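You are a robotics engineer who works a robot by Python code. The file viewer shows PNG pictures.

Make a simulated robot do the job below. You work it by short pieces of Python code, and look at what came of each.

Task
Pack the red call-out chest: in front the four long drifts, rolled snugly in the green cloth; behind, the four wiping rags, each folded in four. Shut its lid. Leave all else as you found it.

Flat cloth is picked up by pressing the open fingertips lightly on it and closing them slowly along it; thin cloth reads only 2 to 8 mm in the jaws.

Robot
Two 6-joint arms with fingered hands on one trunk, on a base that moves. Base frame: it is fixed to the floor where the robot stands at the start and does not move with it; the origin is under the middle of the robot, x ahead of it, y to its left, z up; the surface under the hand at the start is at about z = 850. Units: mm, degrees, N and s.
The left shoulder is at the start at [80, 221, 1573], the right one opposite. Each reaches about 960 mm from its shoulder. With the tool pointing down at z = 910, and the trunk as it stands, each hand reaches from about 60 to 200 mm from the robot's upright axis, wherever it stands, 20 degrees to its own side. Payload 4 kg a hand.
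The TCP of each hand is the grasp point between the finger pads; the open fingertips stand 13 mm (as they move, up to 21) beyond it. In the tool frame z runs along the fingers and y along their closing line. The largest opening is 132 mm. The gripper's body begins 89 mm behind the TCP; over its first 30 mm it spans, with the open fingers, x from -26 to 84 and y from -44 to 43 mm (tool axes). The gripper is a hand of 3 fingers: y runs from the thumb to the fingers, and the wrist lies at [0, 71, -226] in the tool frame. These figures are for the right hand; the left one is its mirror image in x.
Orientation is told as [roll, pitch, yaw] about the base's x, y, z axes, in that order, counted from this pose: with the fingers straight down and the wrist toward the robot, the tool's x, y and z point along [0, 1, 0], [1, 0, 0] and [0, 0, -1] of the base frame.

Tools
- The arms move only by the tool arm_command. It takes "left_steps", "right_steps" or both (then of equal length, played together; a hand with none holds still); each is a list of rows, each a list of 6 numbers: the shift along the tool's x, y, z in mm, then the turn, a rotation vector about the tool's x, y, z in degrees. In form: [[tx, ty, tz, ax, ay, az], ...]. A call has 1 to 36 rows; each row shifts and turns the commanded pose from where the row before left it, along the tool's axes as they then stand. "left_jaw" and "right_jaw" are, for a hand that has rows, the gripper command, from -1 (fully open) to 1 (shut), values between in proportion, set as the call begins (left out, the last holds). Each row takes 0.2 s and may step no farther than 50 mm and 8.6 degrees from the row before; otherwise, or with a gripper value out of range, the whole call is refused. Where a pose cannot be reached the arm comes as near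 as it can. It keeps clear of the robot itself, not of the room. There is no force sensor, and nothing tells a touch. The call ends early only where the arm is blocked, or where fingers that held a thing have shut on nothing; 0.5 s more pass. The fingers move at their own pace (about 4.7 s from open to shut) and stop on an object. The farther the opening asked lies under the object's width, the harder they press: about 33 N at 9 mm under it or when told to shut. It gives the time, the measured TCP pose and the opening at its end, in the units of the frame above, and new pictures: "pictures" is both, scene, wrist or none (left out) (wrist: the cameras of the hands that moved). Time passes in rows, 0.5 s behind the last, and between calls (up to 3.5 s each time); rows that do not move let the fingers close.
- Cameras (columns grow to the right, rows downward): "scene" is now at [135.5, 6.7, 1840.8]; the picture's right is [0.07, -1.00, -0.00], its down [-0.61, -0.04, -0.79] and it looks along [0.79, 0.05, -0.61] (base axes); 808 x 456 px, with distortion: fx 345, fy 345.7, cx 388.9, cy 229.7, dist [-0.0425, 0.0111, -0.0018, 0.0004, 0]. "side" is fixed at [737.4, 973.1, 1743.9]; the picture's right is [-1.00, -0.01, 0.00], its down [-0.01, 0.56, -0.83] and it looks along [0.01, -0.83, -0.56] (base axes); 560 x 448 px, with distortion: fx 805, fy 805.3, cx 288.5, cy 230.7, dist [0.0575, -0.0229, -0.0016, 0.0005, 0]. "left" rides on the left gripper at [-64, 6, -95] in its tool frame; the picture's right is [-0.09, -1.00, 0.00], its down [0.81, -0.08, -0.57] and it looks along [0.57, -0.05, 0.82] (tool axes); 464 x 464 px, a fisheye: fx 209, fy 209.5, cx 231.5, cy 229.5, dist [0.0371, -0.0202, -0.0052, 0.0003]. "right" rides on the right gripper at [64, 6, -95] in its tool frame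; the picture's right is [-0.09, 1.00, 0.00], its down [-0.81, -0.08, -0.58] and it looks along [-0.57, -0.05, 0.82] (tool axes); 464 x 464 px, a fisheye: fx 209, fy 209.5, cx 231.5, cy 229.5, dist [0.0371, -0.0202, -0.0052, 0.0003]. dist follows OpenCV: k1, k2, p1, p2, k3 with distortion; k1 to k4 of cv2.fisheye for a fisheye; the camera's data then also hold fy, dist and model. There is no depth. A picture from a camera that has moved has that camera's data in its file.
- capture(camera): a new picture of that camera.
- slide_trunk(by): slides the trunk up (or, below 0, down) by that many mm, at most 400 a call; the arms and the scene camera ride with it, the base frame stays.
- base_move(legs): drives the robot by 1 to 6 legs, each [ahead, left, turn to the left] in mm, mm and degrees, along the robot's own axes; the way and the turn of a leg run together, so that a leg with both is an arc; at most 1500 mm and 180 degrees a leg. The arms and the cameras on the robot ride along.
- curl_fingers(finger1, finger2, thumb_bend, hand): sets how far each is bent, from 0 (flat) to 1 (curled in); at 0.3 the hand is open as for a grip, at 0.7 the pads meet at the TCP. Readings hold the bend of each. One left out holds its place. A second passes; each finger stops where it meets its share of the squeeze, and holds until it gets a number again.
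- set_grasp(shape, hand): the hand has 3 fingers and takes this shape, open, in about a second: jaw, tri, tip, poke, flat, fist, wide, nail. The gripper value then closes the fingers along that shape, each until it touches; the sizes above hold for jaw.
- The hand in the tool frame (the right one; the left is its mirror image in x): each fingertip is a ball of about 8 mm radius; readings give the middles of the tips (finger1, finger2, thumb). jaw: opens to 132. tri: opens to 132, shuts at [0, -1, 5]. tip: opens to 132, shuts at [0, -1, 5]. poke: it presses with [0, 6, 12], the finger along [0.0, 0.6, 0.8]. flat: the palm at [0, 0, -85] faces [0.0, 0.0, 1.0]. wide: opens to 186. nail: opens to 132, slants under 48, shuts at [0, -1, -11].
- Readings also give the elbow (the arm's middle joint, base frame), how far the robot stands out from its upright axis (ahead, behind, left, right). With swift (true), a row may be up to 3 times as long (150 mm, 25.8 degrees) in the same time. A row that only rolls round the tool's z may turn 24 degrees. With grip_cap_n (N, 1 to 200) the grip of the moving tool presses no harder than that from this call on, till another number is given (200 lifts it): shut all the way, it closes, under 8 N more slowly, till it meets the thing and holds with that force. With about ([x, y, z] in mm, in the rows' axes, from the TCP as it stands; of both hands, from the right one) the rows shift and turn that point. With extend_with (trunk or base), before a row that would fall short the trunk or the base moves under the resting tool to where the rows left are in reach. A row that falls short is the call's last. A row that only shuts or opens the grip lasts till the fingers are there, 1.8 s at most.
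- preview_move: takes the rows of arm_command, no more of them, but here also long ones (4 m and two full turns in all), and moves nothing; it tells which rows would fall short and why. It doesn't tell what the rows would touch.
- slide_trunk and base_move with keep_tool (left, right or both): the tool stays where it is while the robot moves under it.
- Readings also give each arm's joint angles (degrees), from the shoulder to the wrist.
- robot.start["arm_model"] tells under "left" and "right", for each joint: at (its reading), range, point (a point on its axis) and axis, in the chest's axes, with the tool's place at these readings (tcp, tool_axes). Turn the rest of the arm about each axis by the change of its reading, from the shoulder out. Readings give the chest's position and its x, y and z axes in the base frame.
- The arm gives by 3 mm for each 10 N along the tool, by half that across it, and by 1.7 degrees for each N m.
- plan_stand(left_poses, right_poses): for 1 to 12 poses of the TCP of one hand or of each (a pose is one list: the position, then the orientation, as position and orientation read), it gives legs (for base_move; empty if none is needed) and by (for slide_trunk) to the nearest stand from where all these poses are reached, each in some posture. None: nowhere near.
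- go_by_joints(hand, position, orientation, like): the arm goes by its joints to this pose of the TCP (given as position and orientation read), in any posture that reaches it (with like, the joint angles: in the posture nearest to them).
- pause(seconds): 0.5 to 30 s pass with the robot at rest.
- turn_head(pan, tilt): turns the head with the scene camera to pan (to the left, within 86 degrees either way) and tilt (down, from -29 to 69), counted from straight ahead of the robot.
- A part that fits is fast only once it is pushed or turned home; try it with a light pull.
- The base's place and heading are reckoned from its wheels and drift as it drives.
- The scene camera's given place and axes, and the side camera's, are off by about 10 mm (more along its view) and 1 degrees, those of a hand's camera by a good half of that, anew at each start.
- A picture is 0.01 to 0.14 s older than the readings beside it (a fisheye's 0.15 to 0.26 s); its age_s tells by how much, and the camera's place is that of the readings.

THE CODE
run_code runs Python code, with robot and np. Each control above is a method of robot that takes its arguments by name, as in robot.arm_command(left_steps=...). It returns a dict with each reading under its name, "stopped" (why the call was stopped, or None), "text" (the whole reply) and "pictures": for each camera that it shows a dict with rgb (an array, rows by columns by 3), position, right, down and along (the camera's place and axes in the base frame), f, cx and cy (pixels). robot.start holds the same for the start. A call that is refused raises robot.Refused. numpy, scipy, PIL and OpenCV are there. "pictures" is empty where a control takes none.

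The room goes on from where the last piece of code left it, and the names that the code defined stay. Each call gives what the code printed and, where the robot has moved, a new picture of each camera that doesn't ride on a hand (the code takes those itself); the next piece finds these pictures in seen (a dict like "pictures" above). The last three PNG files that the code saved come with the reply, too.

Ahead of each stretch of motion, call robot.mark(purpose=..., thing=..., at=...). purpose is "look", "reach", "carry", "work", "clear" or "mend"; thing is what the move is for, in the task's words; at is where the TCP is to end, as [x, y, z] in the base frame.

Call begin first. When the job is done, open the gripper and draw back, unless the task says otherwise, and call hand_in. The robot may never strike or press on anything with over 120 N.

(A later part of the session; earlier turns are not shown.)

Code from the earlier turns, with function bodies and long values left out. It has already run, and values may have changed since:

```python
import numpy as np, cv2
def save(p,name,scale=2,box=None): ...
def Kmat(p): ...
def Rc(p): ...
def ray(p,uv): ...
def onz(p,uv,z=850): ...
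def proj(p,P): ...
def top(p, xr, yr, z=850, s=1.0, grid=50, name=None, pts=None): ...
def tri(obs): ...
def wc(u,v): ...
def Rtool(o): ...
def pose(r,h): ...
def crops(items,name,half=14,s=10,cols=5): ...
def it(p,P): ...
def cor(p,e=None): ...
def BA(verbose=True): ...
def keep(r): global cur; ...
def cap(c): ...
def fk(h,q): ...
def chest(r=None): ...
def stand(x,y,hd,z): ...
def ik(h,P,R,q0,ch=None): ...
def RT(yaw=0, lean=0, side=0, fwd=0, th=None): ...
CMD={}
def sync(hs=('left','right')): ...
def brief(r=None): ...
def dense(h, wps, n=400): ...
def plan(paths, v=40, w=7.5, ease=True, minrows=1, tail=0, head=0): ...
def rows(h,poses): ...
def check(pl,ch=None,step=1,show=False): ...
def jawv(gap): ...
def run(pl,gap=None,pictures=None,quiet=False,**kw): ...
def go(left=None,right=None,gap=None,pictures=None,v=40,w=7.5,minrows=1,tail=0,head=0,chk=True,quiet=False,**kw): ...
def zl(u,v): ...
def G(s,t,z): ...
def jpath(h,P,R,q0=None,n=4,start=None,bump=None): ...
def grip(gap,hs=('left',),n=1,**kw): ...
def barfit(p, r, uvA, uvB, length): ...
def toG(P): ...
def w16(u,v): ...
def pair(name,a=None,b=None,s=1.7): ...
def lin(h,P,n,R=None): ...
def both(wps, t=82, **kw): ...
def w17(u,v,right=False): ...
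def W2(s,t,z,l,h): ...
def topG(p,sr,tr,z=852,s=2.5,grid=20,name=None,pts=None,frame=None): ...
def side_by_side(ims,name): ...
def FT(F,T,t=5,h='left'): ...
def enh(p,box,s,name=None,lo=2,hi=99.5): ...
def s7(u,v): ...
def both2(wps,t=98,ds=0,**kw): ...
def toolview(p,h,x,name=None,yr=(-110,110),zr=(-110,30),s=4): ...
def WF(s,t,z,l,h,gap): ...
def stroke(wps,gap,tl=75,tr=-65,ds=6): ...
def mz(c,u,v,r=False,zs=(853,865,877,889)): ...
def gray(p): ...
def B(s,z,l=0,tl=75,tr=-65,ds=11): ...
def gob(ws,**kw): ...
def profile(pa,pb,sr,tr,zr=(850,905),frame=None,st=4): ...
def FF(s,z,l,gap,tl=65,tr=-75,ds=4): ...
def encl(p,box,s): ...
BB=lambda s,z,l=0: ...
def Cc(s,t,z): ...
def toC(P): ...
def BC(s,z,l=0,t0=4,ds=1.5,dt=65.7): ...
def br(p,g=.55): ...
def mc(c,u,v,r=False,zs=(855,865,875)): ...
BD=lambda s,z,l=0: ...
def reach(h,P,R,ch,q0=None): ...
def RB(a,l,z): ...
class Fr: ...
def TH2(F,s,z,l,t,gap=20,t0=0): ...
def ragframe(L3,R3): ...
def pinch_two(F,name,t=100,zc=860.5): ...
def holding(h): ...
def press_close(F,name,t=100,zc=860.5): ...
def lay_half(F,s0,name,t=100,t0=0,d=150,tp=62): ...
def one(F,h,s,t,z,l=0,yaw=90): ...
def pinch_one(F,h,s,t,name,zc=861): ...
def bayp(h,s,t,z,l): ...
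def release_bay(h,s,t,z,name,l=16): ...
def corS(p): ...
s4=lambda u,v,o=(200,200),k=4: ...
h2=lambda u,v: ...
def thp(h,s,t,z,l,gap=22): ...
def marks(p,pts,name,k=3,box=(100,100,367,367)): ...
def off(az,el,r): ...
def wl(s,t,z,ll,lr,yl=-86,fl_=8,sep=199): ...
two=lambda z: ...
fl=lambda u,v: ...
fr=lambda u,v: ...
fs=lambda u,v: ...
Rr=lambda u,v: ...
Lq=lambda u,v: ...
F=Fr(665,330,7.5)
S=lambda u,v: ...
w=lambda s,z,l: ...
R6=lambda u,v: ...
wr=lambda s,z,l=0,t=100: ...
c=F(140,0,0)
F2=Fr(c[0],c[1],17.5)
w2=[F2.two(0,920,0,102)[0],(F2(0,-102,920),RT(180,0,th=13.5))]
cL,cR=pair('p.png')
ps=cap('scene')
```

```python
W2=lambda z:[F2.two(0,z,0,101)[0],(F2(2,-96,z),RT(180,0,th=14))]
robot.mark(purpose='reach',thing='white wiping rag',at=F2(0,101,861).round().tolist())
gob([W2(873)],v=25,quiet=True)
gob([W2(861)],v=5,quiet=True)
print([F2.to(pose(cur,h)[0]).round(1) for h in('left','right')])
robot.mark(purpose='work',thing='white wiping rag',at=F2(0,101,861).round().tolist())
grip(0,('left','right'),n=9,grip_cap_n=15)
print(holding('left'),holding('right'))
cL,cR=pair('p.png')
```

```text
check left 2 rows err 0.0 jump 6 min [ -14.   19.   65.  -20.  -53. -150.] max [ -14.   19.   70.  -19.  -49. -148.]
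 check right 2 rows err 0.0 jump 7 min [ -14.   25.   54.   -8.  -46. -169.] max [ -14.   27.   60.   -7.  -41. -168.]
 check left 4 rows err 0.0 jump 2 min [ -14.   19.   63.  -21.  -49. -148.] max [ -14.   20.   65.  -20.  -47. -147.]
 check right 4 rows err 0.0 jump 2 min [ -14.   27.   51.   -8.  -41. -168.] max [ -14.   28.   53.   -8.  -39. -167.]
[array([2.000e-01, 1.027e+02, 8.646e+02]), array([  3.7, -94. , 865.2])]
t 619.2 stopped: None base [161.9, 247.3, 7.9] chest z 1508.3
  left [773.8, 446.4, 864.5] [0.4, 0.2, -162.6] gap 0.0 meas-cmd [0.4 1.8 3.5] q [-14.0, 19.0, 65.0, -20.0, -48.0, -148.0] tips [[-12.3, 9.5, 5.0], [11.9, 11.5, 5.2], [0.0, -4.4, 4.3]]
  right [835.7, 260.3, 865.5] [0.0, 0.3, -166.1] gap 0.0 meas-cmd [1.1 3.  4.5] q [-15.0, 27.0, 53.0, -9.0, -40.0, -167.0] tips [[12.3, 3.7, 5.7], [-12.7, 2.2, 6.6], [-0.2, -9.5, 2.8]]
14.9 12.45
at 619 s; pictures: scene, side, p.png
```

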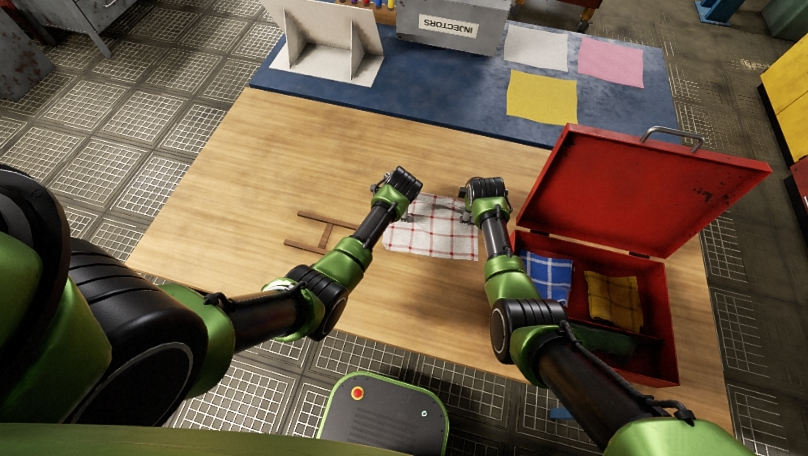

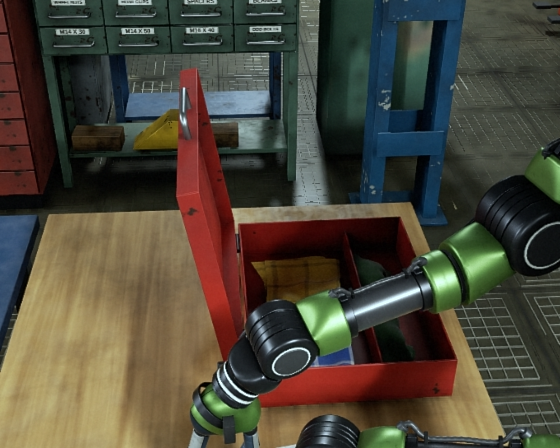

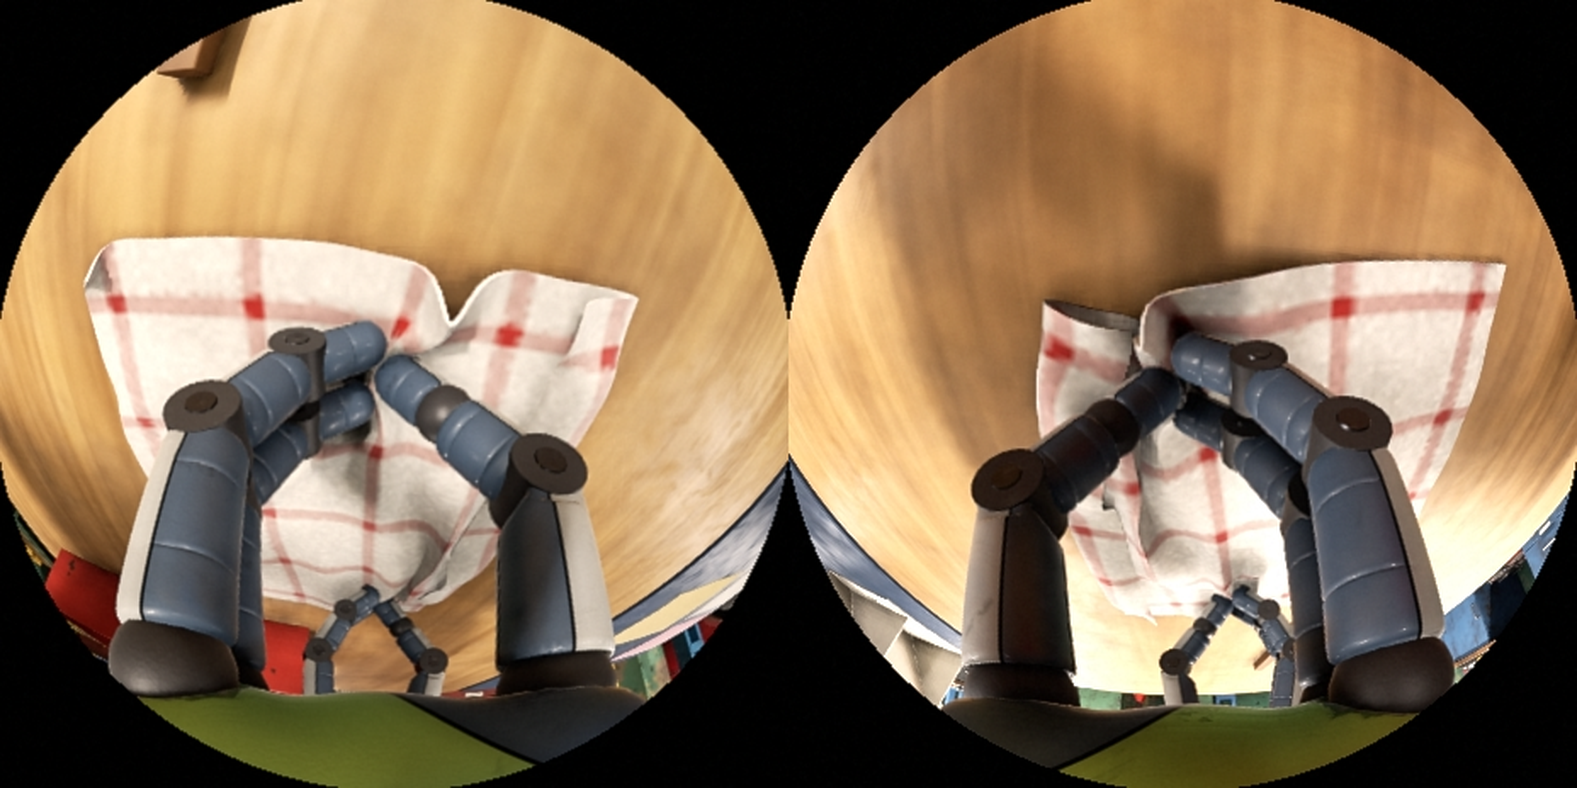

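```python
robot.mark(purpose='work',thing='white wiping rag',at=F(110,99,1025).round().tolist())
Fm=Fr(*F(128,0,0)[:2],12)
gob([W2(880),W2(925),Fm.two(0,985,0,99),F.two(110,1025,0,99)],v=22,tail=2)
print(holding('left'),holding('right'))
cL,cR=pair('p.png')
ps=cap('scene'); save(ps,'s.png',6,(360,150,520,270))
pd=cap('side'); save(pd,'d.png',5,(170,300,370,448))
```

```text
check left 11 rows err 0.0 jump 5 min [ -14.   18.   65.  -20.  -72. -168.] max [ -13.   20.   93.   -8.  -49. -148.]
 check right 11 rows err 0.0 jump 6 min [ -16.   19.   53.  -11.  -72. -169.] max [ -14.   27.   92.   -7.  -41. -164.]
t 622.0 stopped: None base [161.9, 247.3, 7.9] chest z 1508.3
  left [760.3, 444.9, 1025.3] [0.4, 0.2, -172.3] gap 0.0 meas-cmd [-0.8  2.4  0.3] q [-13.0, 16.0, 95.0, -8.0, -72.0, -168.0] tips [[-12.6, 8.5, 4.9], [12.2, 9.1, 4.2], [0.2, -3.8, 2.9]]
  right [786.5, 249.3, 1025.1] [0.2, 0.2, -172.6] gap 0.0 meas-cmd [-0.5  3.1  0.1] q [-17.0, 18.0, 93.0, -12.0, -73.0, -163.0] tips [[11.7, 1.1, 4.4], [-12.7, 2.2, 6.6], [-0.2, -9.5, 2.8]]
12.600000000000001 11.15
at 623 s; pictures: scene, side, p.png, s.png, d.png
```

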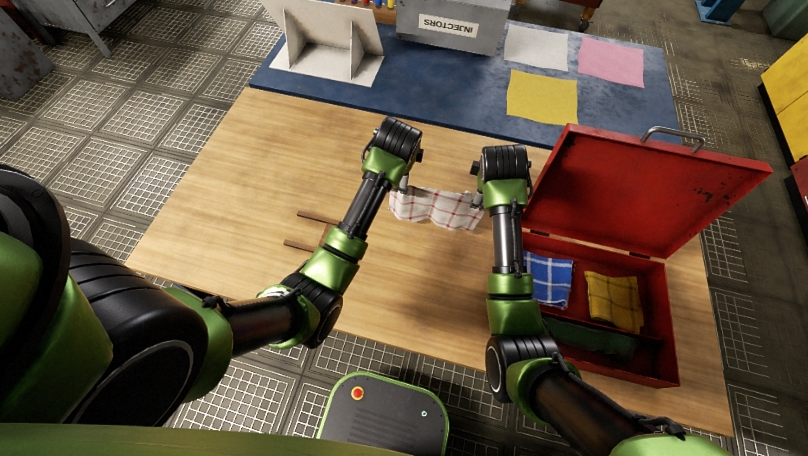

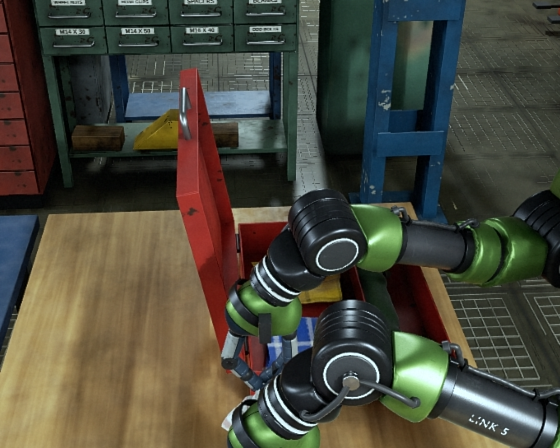

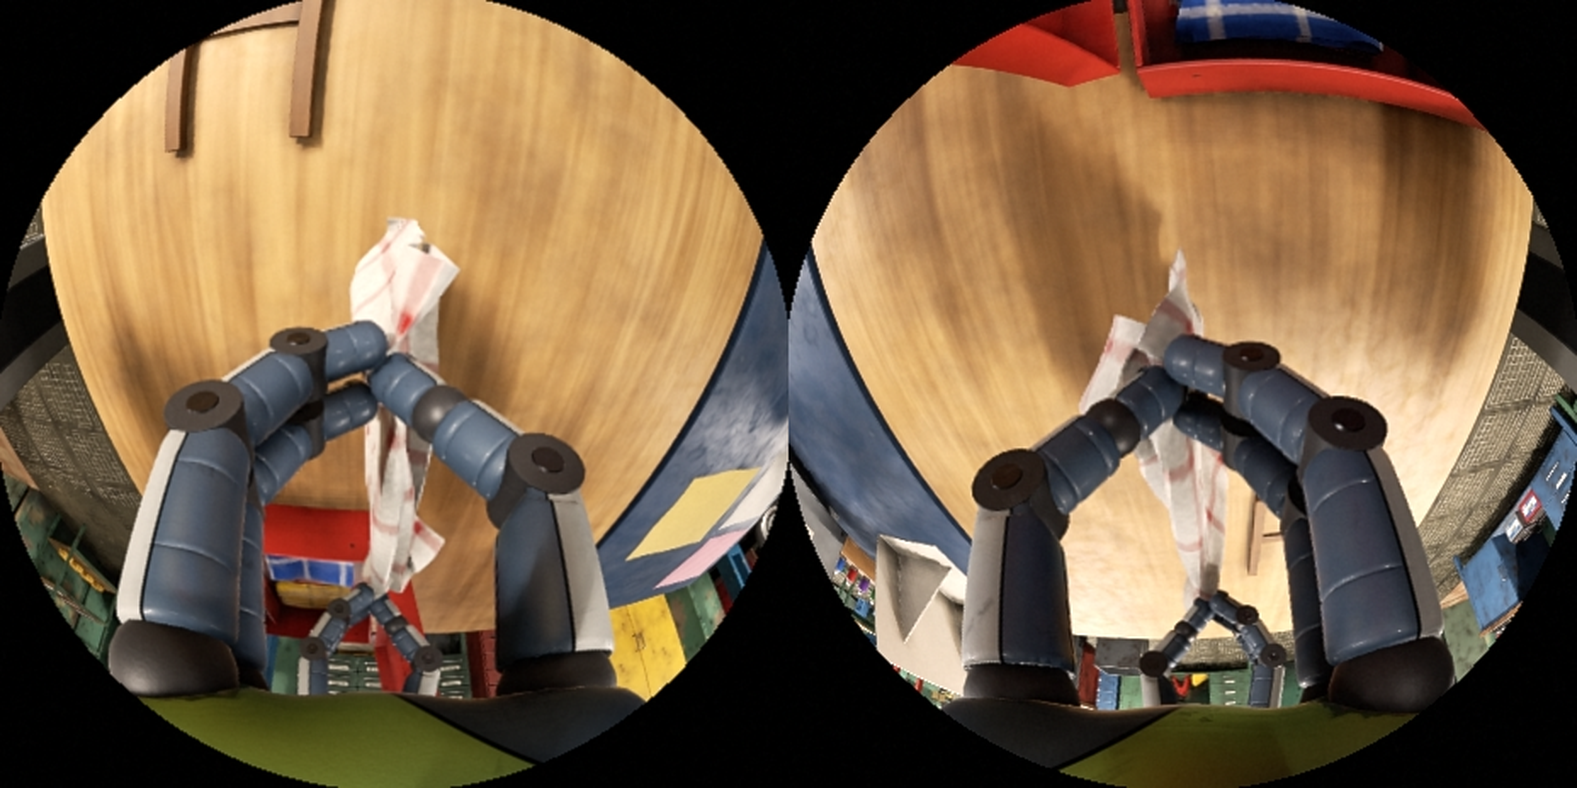

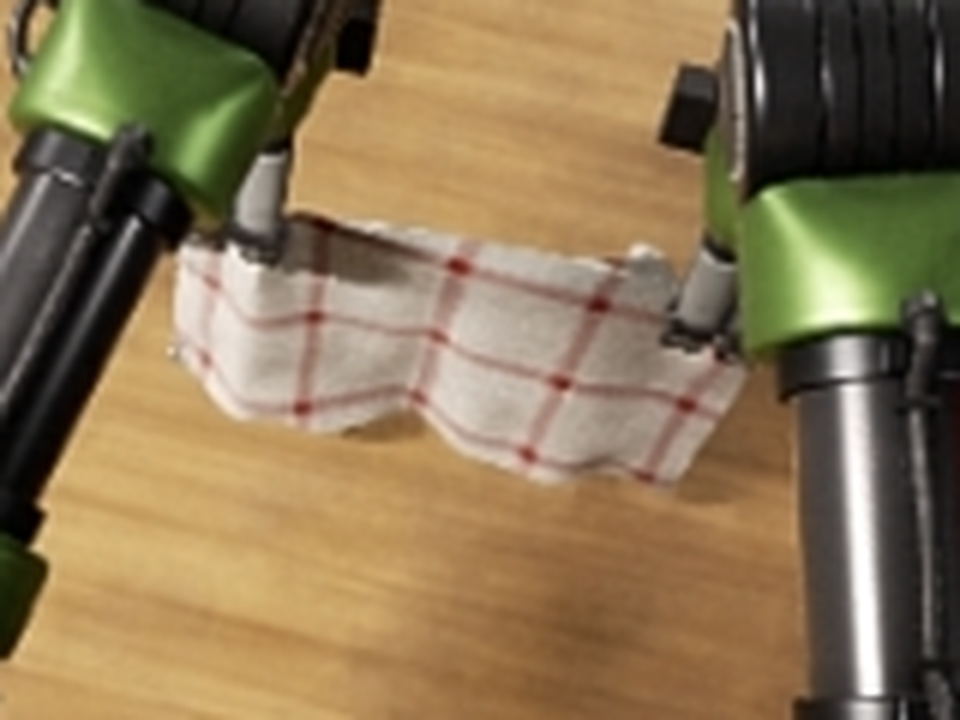

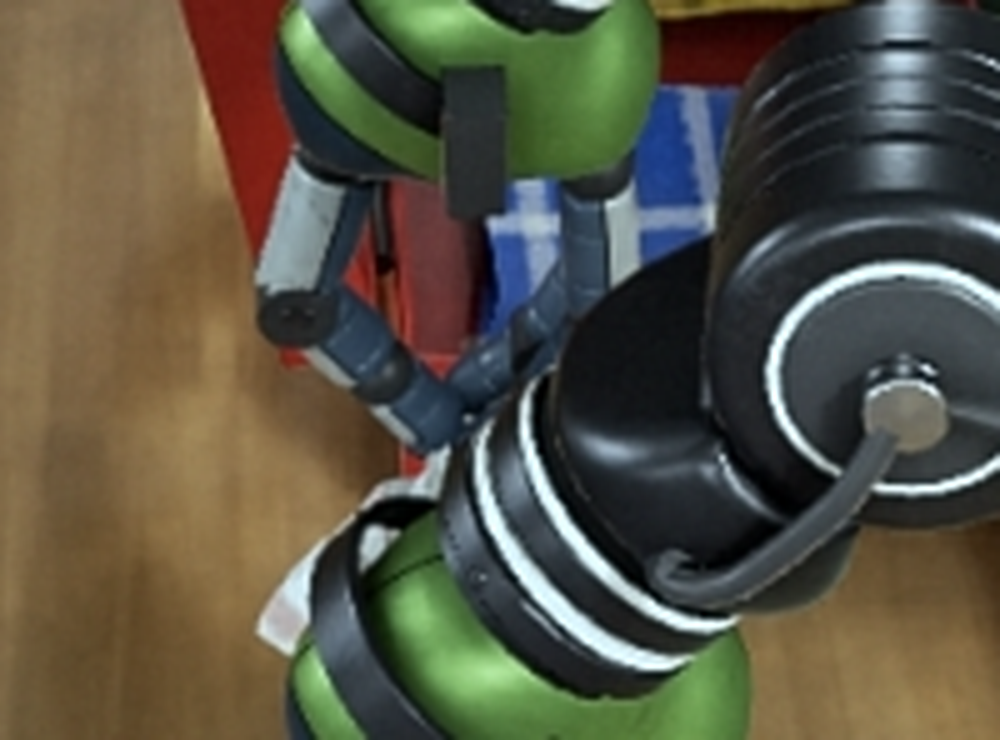

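```python
save(cL,'l.png',6,(185,115,295,365)); save(cR,'r.png',6,(155,130,285,370))
```

```text
at 623 s; pictures: l.png, r.png
```

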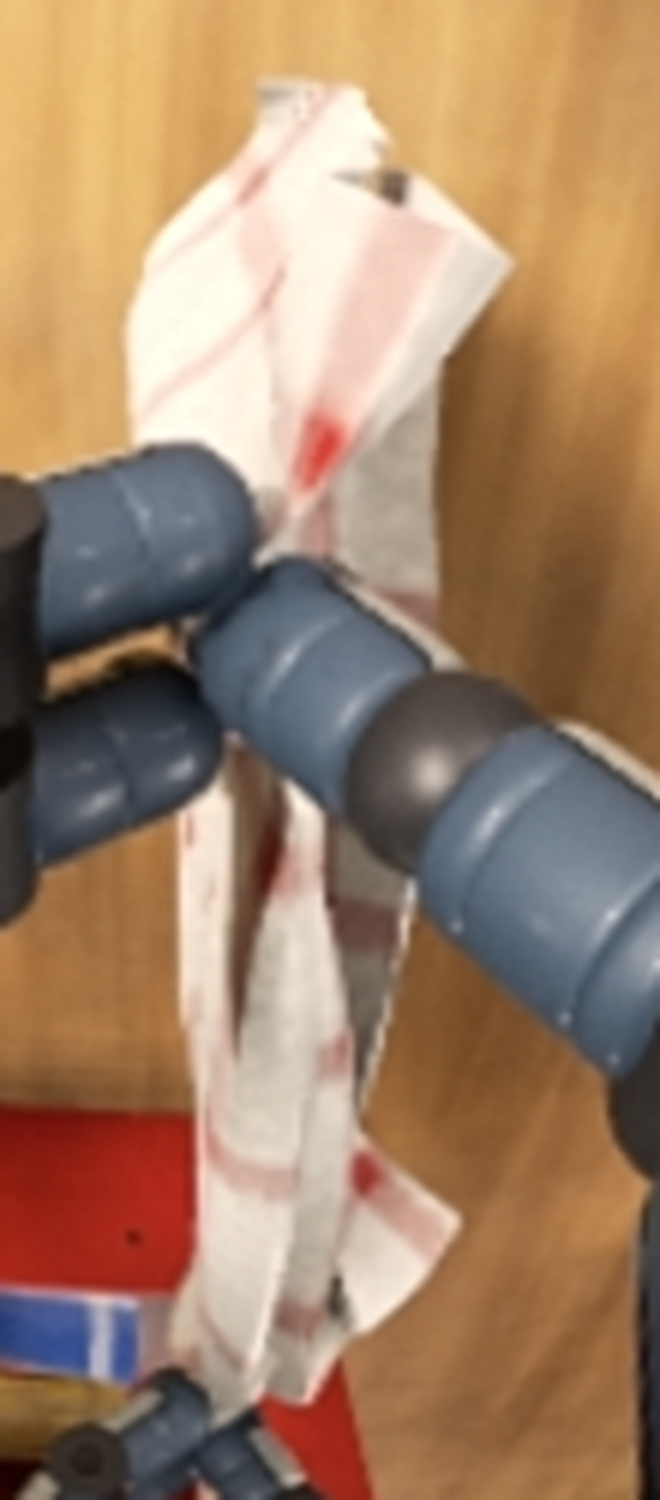

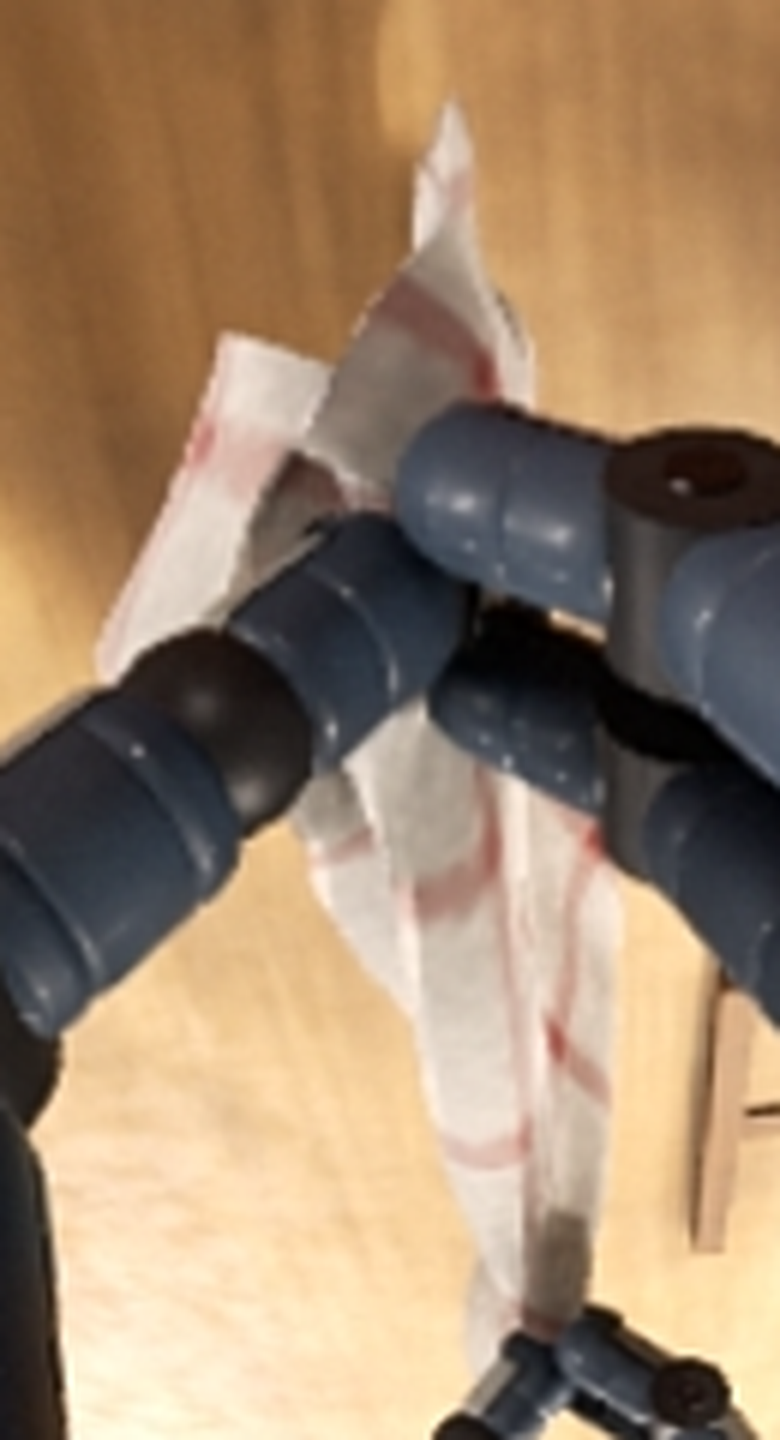

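```python
s0=110; d=148
robot.mark(purpose='work',thing='white wiping rag',at=F(s0-d,101,875).round().tolist())
w=lambda s,z,l:F.two(s0+s,z,l,101)
gob([w(-14,986,2),w(-62,936,10),w(-114,891,18),w(-d,875,22)],v=16)
print(holding('left'),holding('right'))
cL,cR=pair('p.png')
ps=cap('scene'); topG(ps,(-120,180),(-170,170),855,2.6,20,'t.png',frame=F.f)
```

```text
check left 15 rows err 0.0 jump 7 min [ -23.  -17.   93.  -44.  -71. -167.] max [ -13.   17.   99.   -9.  -30. -129.]
 check right 15 rows err 0.0 jump 6 min [ -29.  -15.   92.  -49.  -71. -163.] max [ -16.   18.   98.  -11.  -35. -121.]
t 626.4 stopped: None base [161.9, 247.3, 7.9] chest z 1508.3
  left [613.6, 426.6, 874.6] [0.2, 21.8, -172.4] gap 0.0 meas-cmd [-0.5  1.4 -0.4] q [-23.0, -17.0, 100.0, -43.0, -30.0, -130.0] tips [[-12.0, 9.1, 4.8], [12.2, 9.1, 4.2], [0.1, -2.9, 2.4]]
  right [640.7, 228.0, 875.0] [0.0, 22.0, -172.1] gap 0.0 meas-cmd [0.2 3.1 0. ] q [-30.0, -15.0, 98.0, -50.0, -35.0, -121.0] tips [[11.9, 0.2, 3.5], [-12.7, 2.2, 6.6], [-0.2, -9.5, 2.8]]
12.0 10.7
at 627 s; pictures: scene, side, p.png, t.png
```

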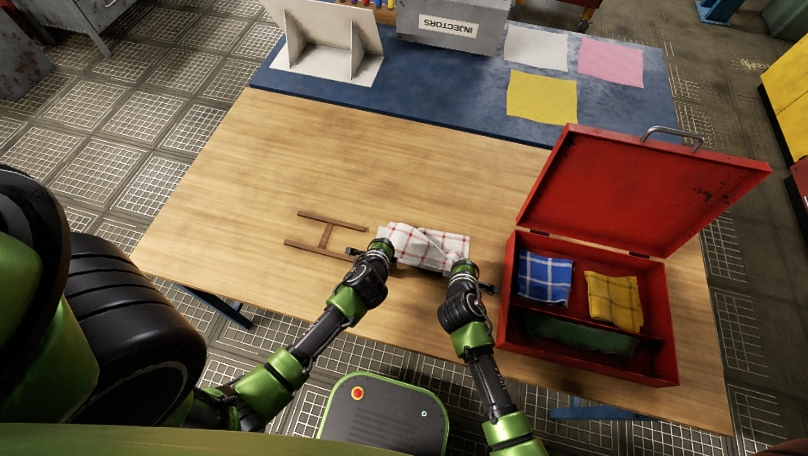

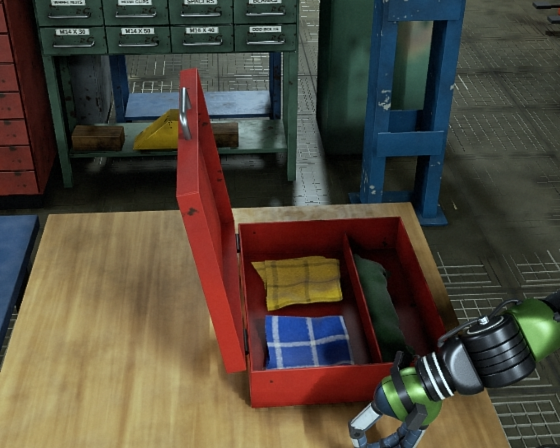

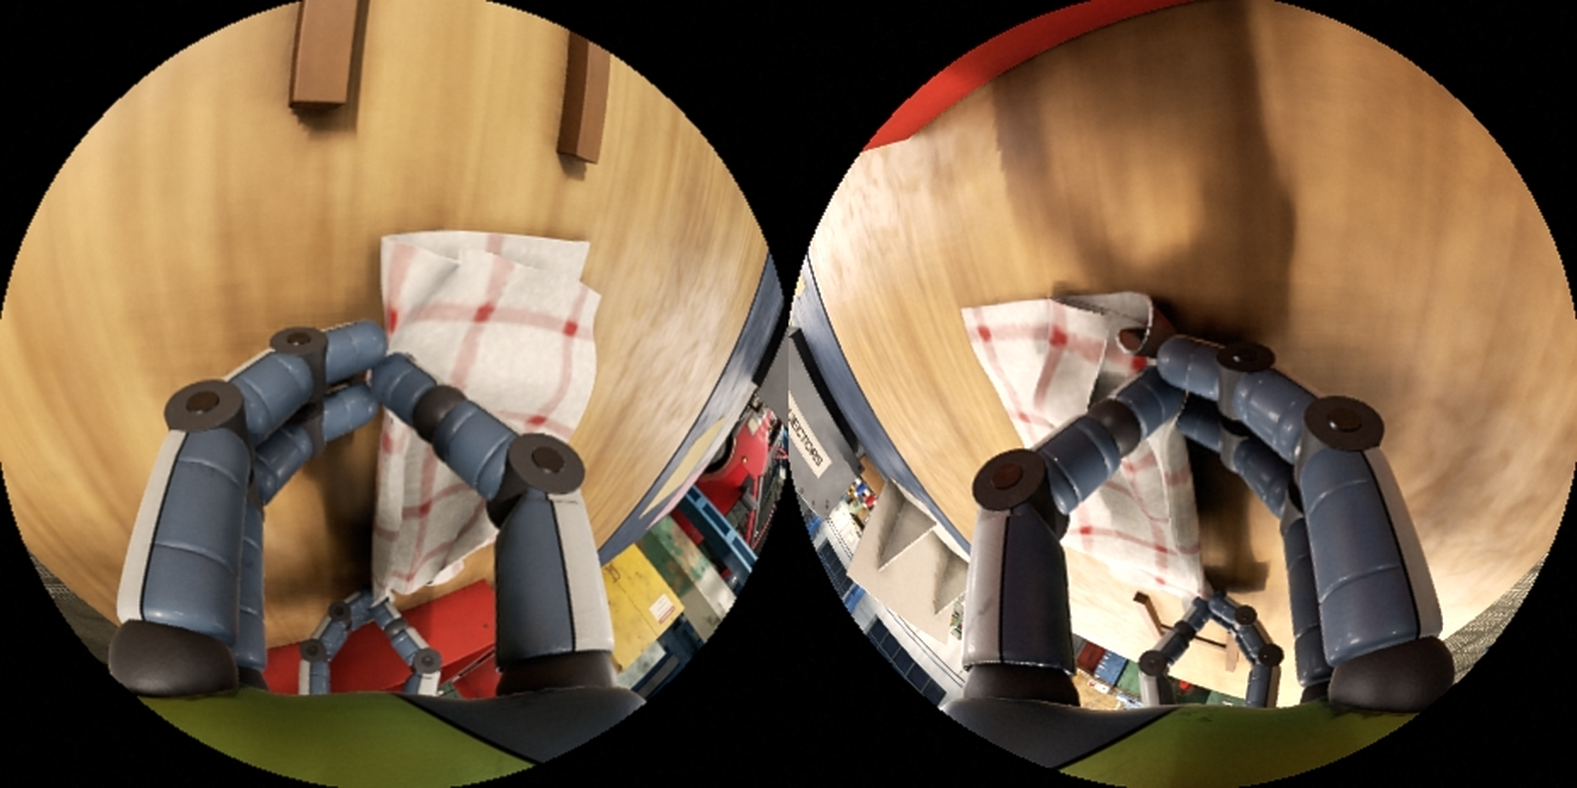

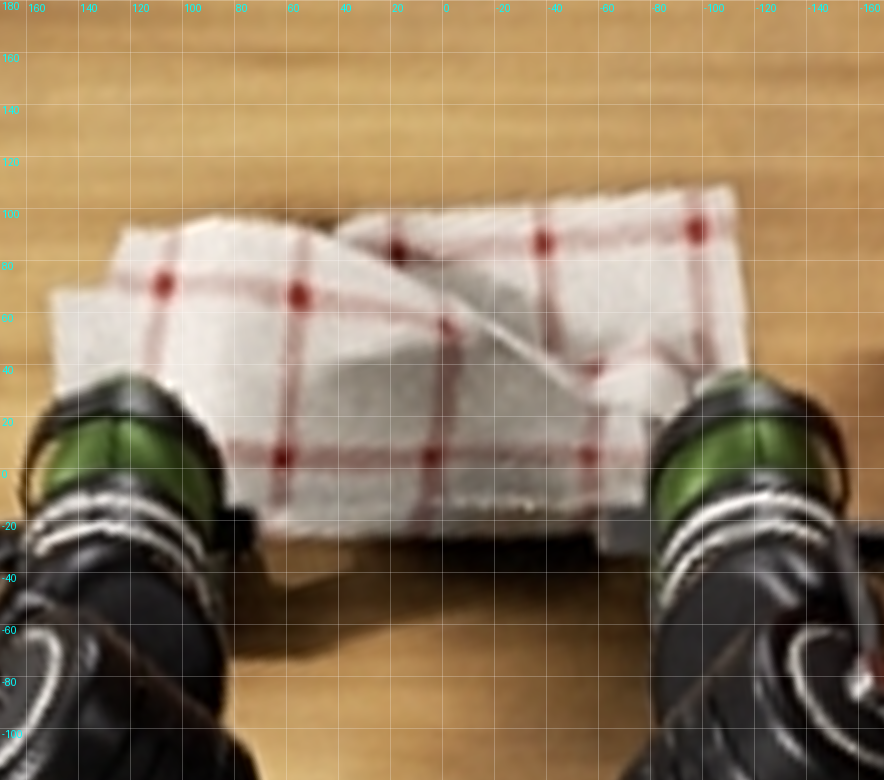

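```python
save(cL,'l.png',5,(205,120,370,365)); save(cR,'r.png',5,(85,155,270,370)); save(ps,'s.png',9,(370,210,480,285))
```

```text
at 627 s; pictures: l.png, r.png, s.png
```

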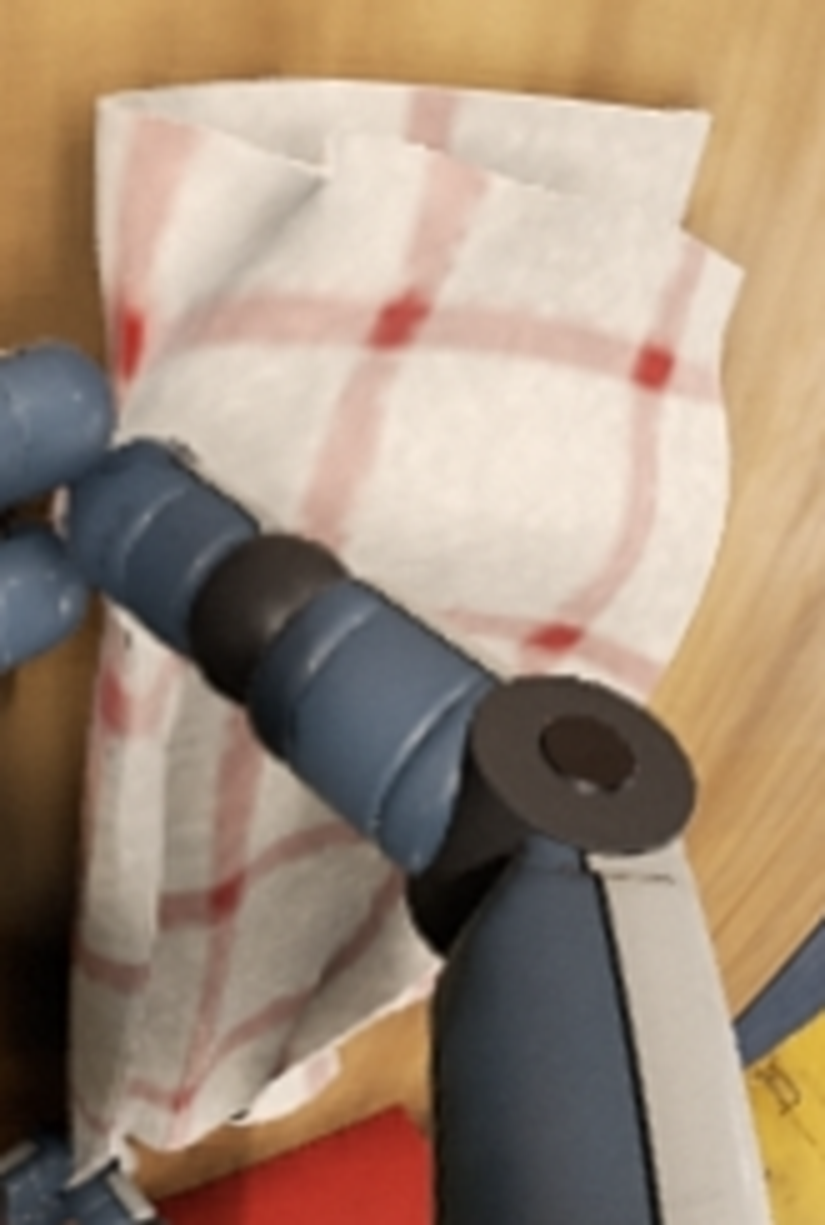

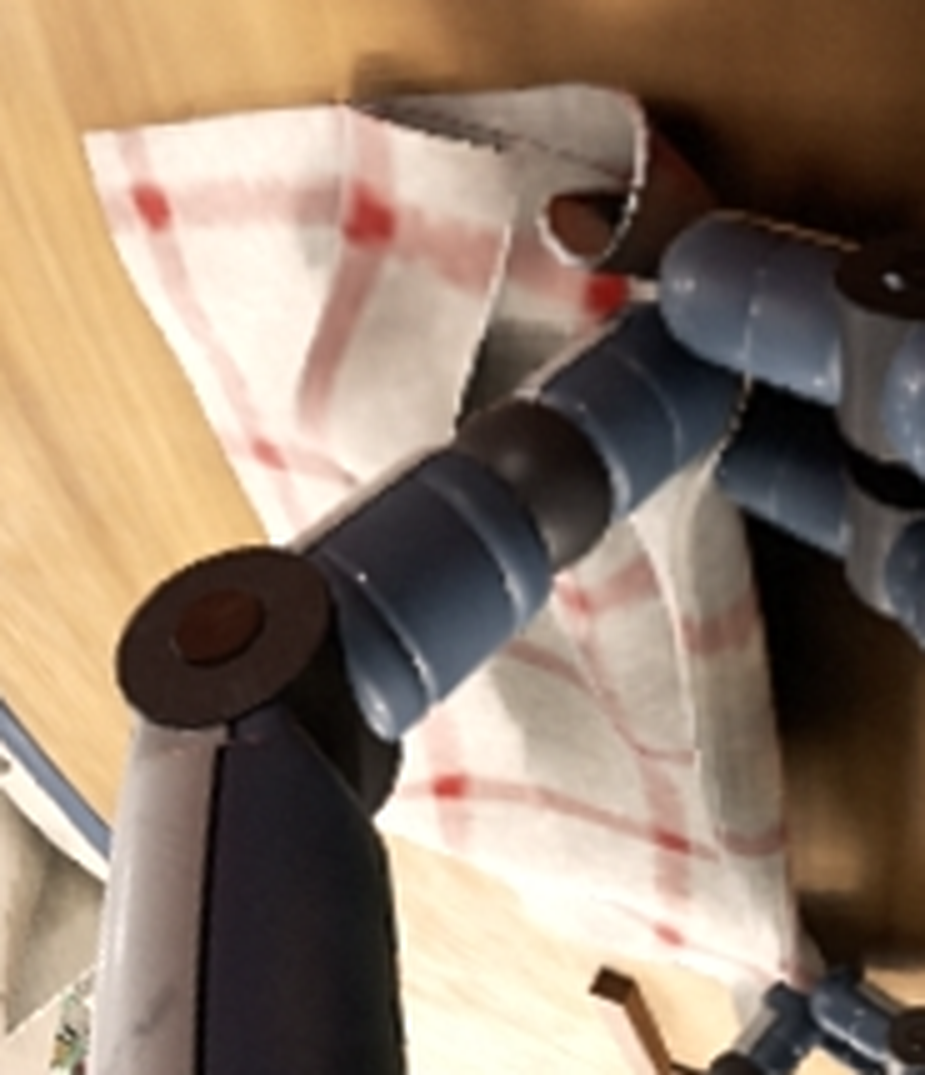

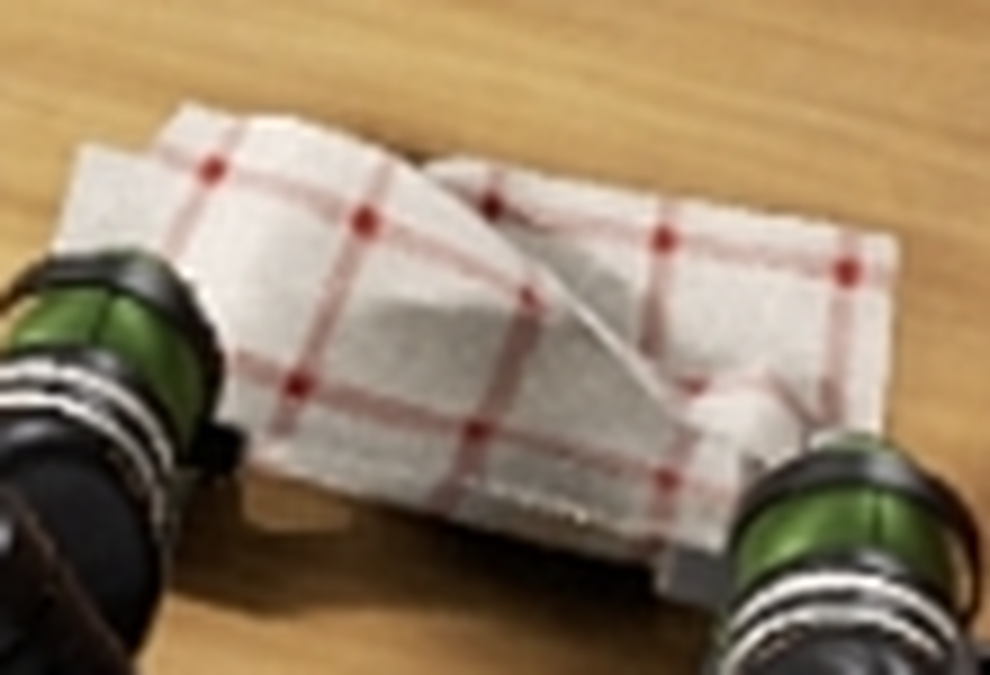

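```python
S=lambda u,v:s4(u,v,(370,210),9); Rr=lambda u,v:s4(u,v,(85,155),5); Lq=lambda u,v:s4(u,v,(205,120),5)
def T(n,o):
    P,e=tri(o); print(n,F.to(P).round(1),[x.tolist() for x in e])
T('low x(1,5)',[(cor(ps),S(847,272)),(cor(cR),Rr(150,205))])
T('low x(1,4)',[(cor(ps),S(663,240)),(cor(cR),Rr(268,452))])
T('top x(4,4)',[(cor(ps),S(667,480)),(cor(cR),Rr(575,598)),(cor(cL),Lq(180,1105))])
T('top x(4,3)',[(cor(ps),S(477,430)),(cor(cL),Lq(225,900))])
T('top x(4,1)',[(cor(cR),Rr(668,935)),(cor(cL),Lq(400,322))])
T('top x(4,2)',[(cor(ps),S(297,385)),(cor(cR),Rr(668,842))])
T('top x(5,2)',[(cor(ps),S(365,221)),(cor(cL),Lq(555,637)),(cor(cR),Rr(450,787))])
T('top x(5,1)',[(cor(ps),S(213,168)),(cor(cL),Lq(655,367))])
T('top corner L',[(cor(ps),S(185,102)),(cor(cL),Lq(745,270))])
T('low corner L',[(cor(ps),S(83,143)),(cor(cL),Lq(711,113))])
for uv in[(505,150),(510,230),(485,330),(458,420),(370,218),(605,295),(345,105)]:
    print(uv,[F.to(onz(cor(cR),Rr(*uv),z)[0]).round(0).tolist() for z in(856,866,876,886)])
for uv in[(692,387),(740,420),(660,395),(600,330),(528,298),(810,440)]:
    print('S',uv,[F.to(onz(cor(ps),S(*uv),z)[0]).round(0).tolist() for z in(856,866,876,886)])
for h in('left','right'):
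    P,R=pose(cur,h); print(h,[F.to(P+R@np.array(t)).round(1).tolist() for t in cur[h+'_fingertips']])
```

```text
low x(1,5) [ 91.9 -97.6 852.7] [[-0.3, 0.2], [-0.9, -0.6]]
low x(1,4) [ 86.8 -38.3 851.5] [[-0.4, 0.3], [-1.2, -0.4]]
top x(4,4) [ -9.1 -55.1 877.7] [[-0.3, 1.0], [-1.1, -0.2], [1.7, 0.1]]
top x(4,3) [ -1.3   3.3 863. ] [[-0.1, 0.7], [2.1, -0.0]]
top x(4,1) [  9.  116.1 855.8] [[0.6, -0.2], [1.3, 0.3]]
top x(4,2) [  3.5  61.4 854.2] [[-0.1, 0.2], [-0.6, -0.0]]
top x(5,2) [ 59.2  54.5 863. ] [[-0.3, 0.8], [2.0, 0.3], [-0.5, -0.6]]
top x(5,1) [ 70.7 105.9 853.2] [[0.3, 0.5], [1.6, -0.9]]
top corner L [ 95.8 122.4 847.4] [[0.2, 0.3], [0.9, -0.7]]
low corner L [ 71.6 150.3 847.5] [[0.3, 0.2], [0.8, -0.8]]
(505, 150) [[1.0, -113.0, 856.0], [-6.0, -118.0, 866.0], [-14.0, -123.0, 876.0], [-21.0, -127.0, 886.0]]
(510, 230) [[3.0, -101.0, 856.0], [-4.0, -107.0, 866.0], [-12.0, -113.0, 876.0], [-20.0, -119.0, 886.0]]
(485, 330) [[12.0, -83.0, 856.0], [3.0, -91.0, 866.0], [-5.0, -99.0, 876.0], [-14.0, -106.0, 886.0]]
(458, 420) [[23.0, -64.0, 856.0], [13.0, -73.0, 866.0], [3.0, -83.0, 876.0], [-6.0, -93.0, 886.0]]
(370, 218) [[29.0, -101.0, 856.0], [19.0, -107.0, 866.0], [9.0, -113.0, 876.0], [-2.0, -119.0, 886.0]]
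(605, 295) [[-10.0, -92.0, 856.0], [-17.0, -99.0, 866.0], [-23.0, -106.0, 876.0], [-30.0, -113.0, 886.0]]
(345, 105) [[28.0, -119.0, 856.0], [18.0, -123.0, 866.0], [8.0, -127.0, 876.0], [-2.0, -131.0, 886.0]]
S (692, 387) [[37.0, -58.0, 856.0], [32.0, -57.0, 866.0], [27.0, -57.0, 876.0], [22.0, -56.0, 886.0]]
S (740, 420) [[30.0, -75.0, 856.0], [25.0, -74.0, 866.0], [20.0, -73.0, 876.0], [15.0, -72.0, 886.0]]
S (660, 395) [[32.0, -49.0, 856.0], [27.0, -48.0, 866.0], [22.0, -48.0, 876.0], [17.0, -47.0, 886.0]]
S (600, 330) [[49.0, -26.0, 856.0], [43.0, -26.0, 866.0], [38.0, -25.0, 876.0], [33.0, -25.0, 886.0]]
S (528, 298) [[53.0, -2.0, 856.0], [48.0, -2.0, 866.0], [43.0, -2.0, 876.0], [38.0, -2.0, 886.0]]
S (810, 440) [[30.0, -97.0, 856.0], [25.0, -96.0, 866.0], [20.0, -95.0, 876.0], [15.0, -94.0, 886.0]]
left [[-45.0, 114.5, 866.7], [-45.2, 90.3, 867.4], [-34.8, 102.4, 873.4]]
right [[-36.2, -109.8, 871.7], [-37.1, -85.3, 868.1], [-27.6, -97.7, 876.0]]
at 627 s; pictures: none, as the robot has not moved
```

```python
robot.mark(purpose='mend',thing='white wiping rag',at=F(-40,-101,877).round().tolist())
wr=lambda s,z,l=0,t=101:F.two(s,z,l,t)[1]
run({'right':[wr(-38+a,z,l) for a,z,l in[(0,875,22),(0,875,21),(0,875,20),(0,875,18),(0,875,16),(0,875,14),(0,875,12)]]},gap=26)
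cL,cR=pair('p.png'); save(cR,'r.png',5,(85,155,290,370))
ps=cap('scene'); save(ps,'s.png',9,(370,210,480,285))
P,R=pose(cur,'right'); print([F.to(P+R@np.array(t)).round(1).tolist() for t in cur['right_fingertips']])
```

```text
t 629.0 stopped: None base [161.9, 247.3, 7.9] chest z 1508.3
  left [613.5, 427.1, 874.4] [0.2, 21.7, -172.3] gap 0.0 meas-cmd [-0.6  1.9 -0.6] q [-23.0, -17.0, 100.0, -43.0, -30.0, -130.0] tips [[-12.4, 8.2, 4.7], [12.2, 7.5, 4.3], [-0.2, -2.0, 2.8]]
  right [639.7, 227.1, 874.9] [0.3, 12.1, -172.3] gap 25.8 meas-cmd [-0.8  2.2 -0.1] q [-27.0, -11.0, 99.0, -32.0, -43.0, -139.0] tips [[11.4, 20.1, 4.8], [-12.2, 21.0, 5.0], [0.2, -21.9, 4.1]]
[[-57.1, -110.2, 866.1], [-58.0, -86.6, 865.5], [-16.2, -98.9, 875.5]]
at 629 s; pictures: scene, side, p.png, r.png, s.png
```

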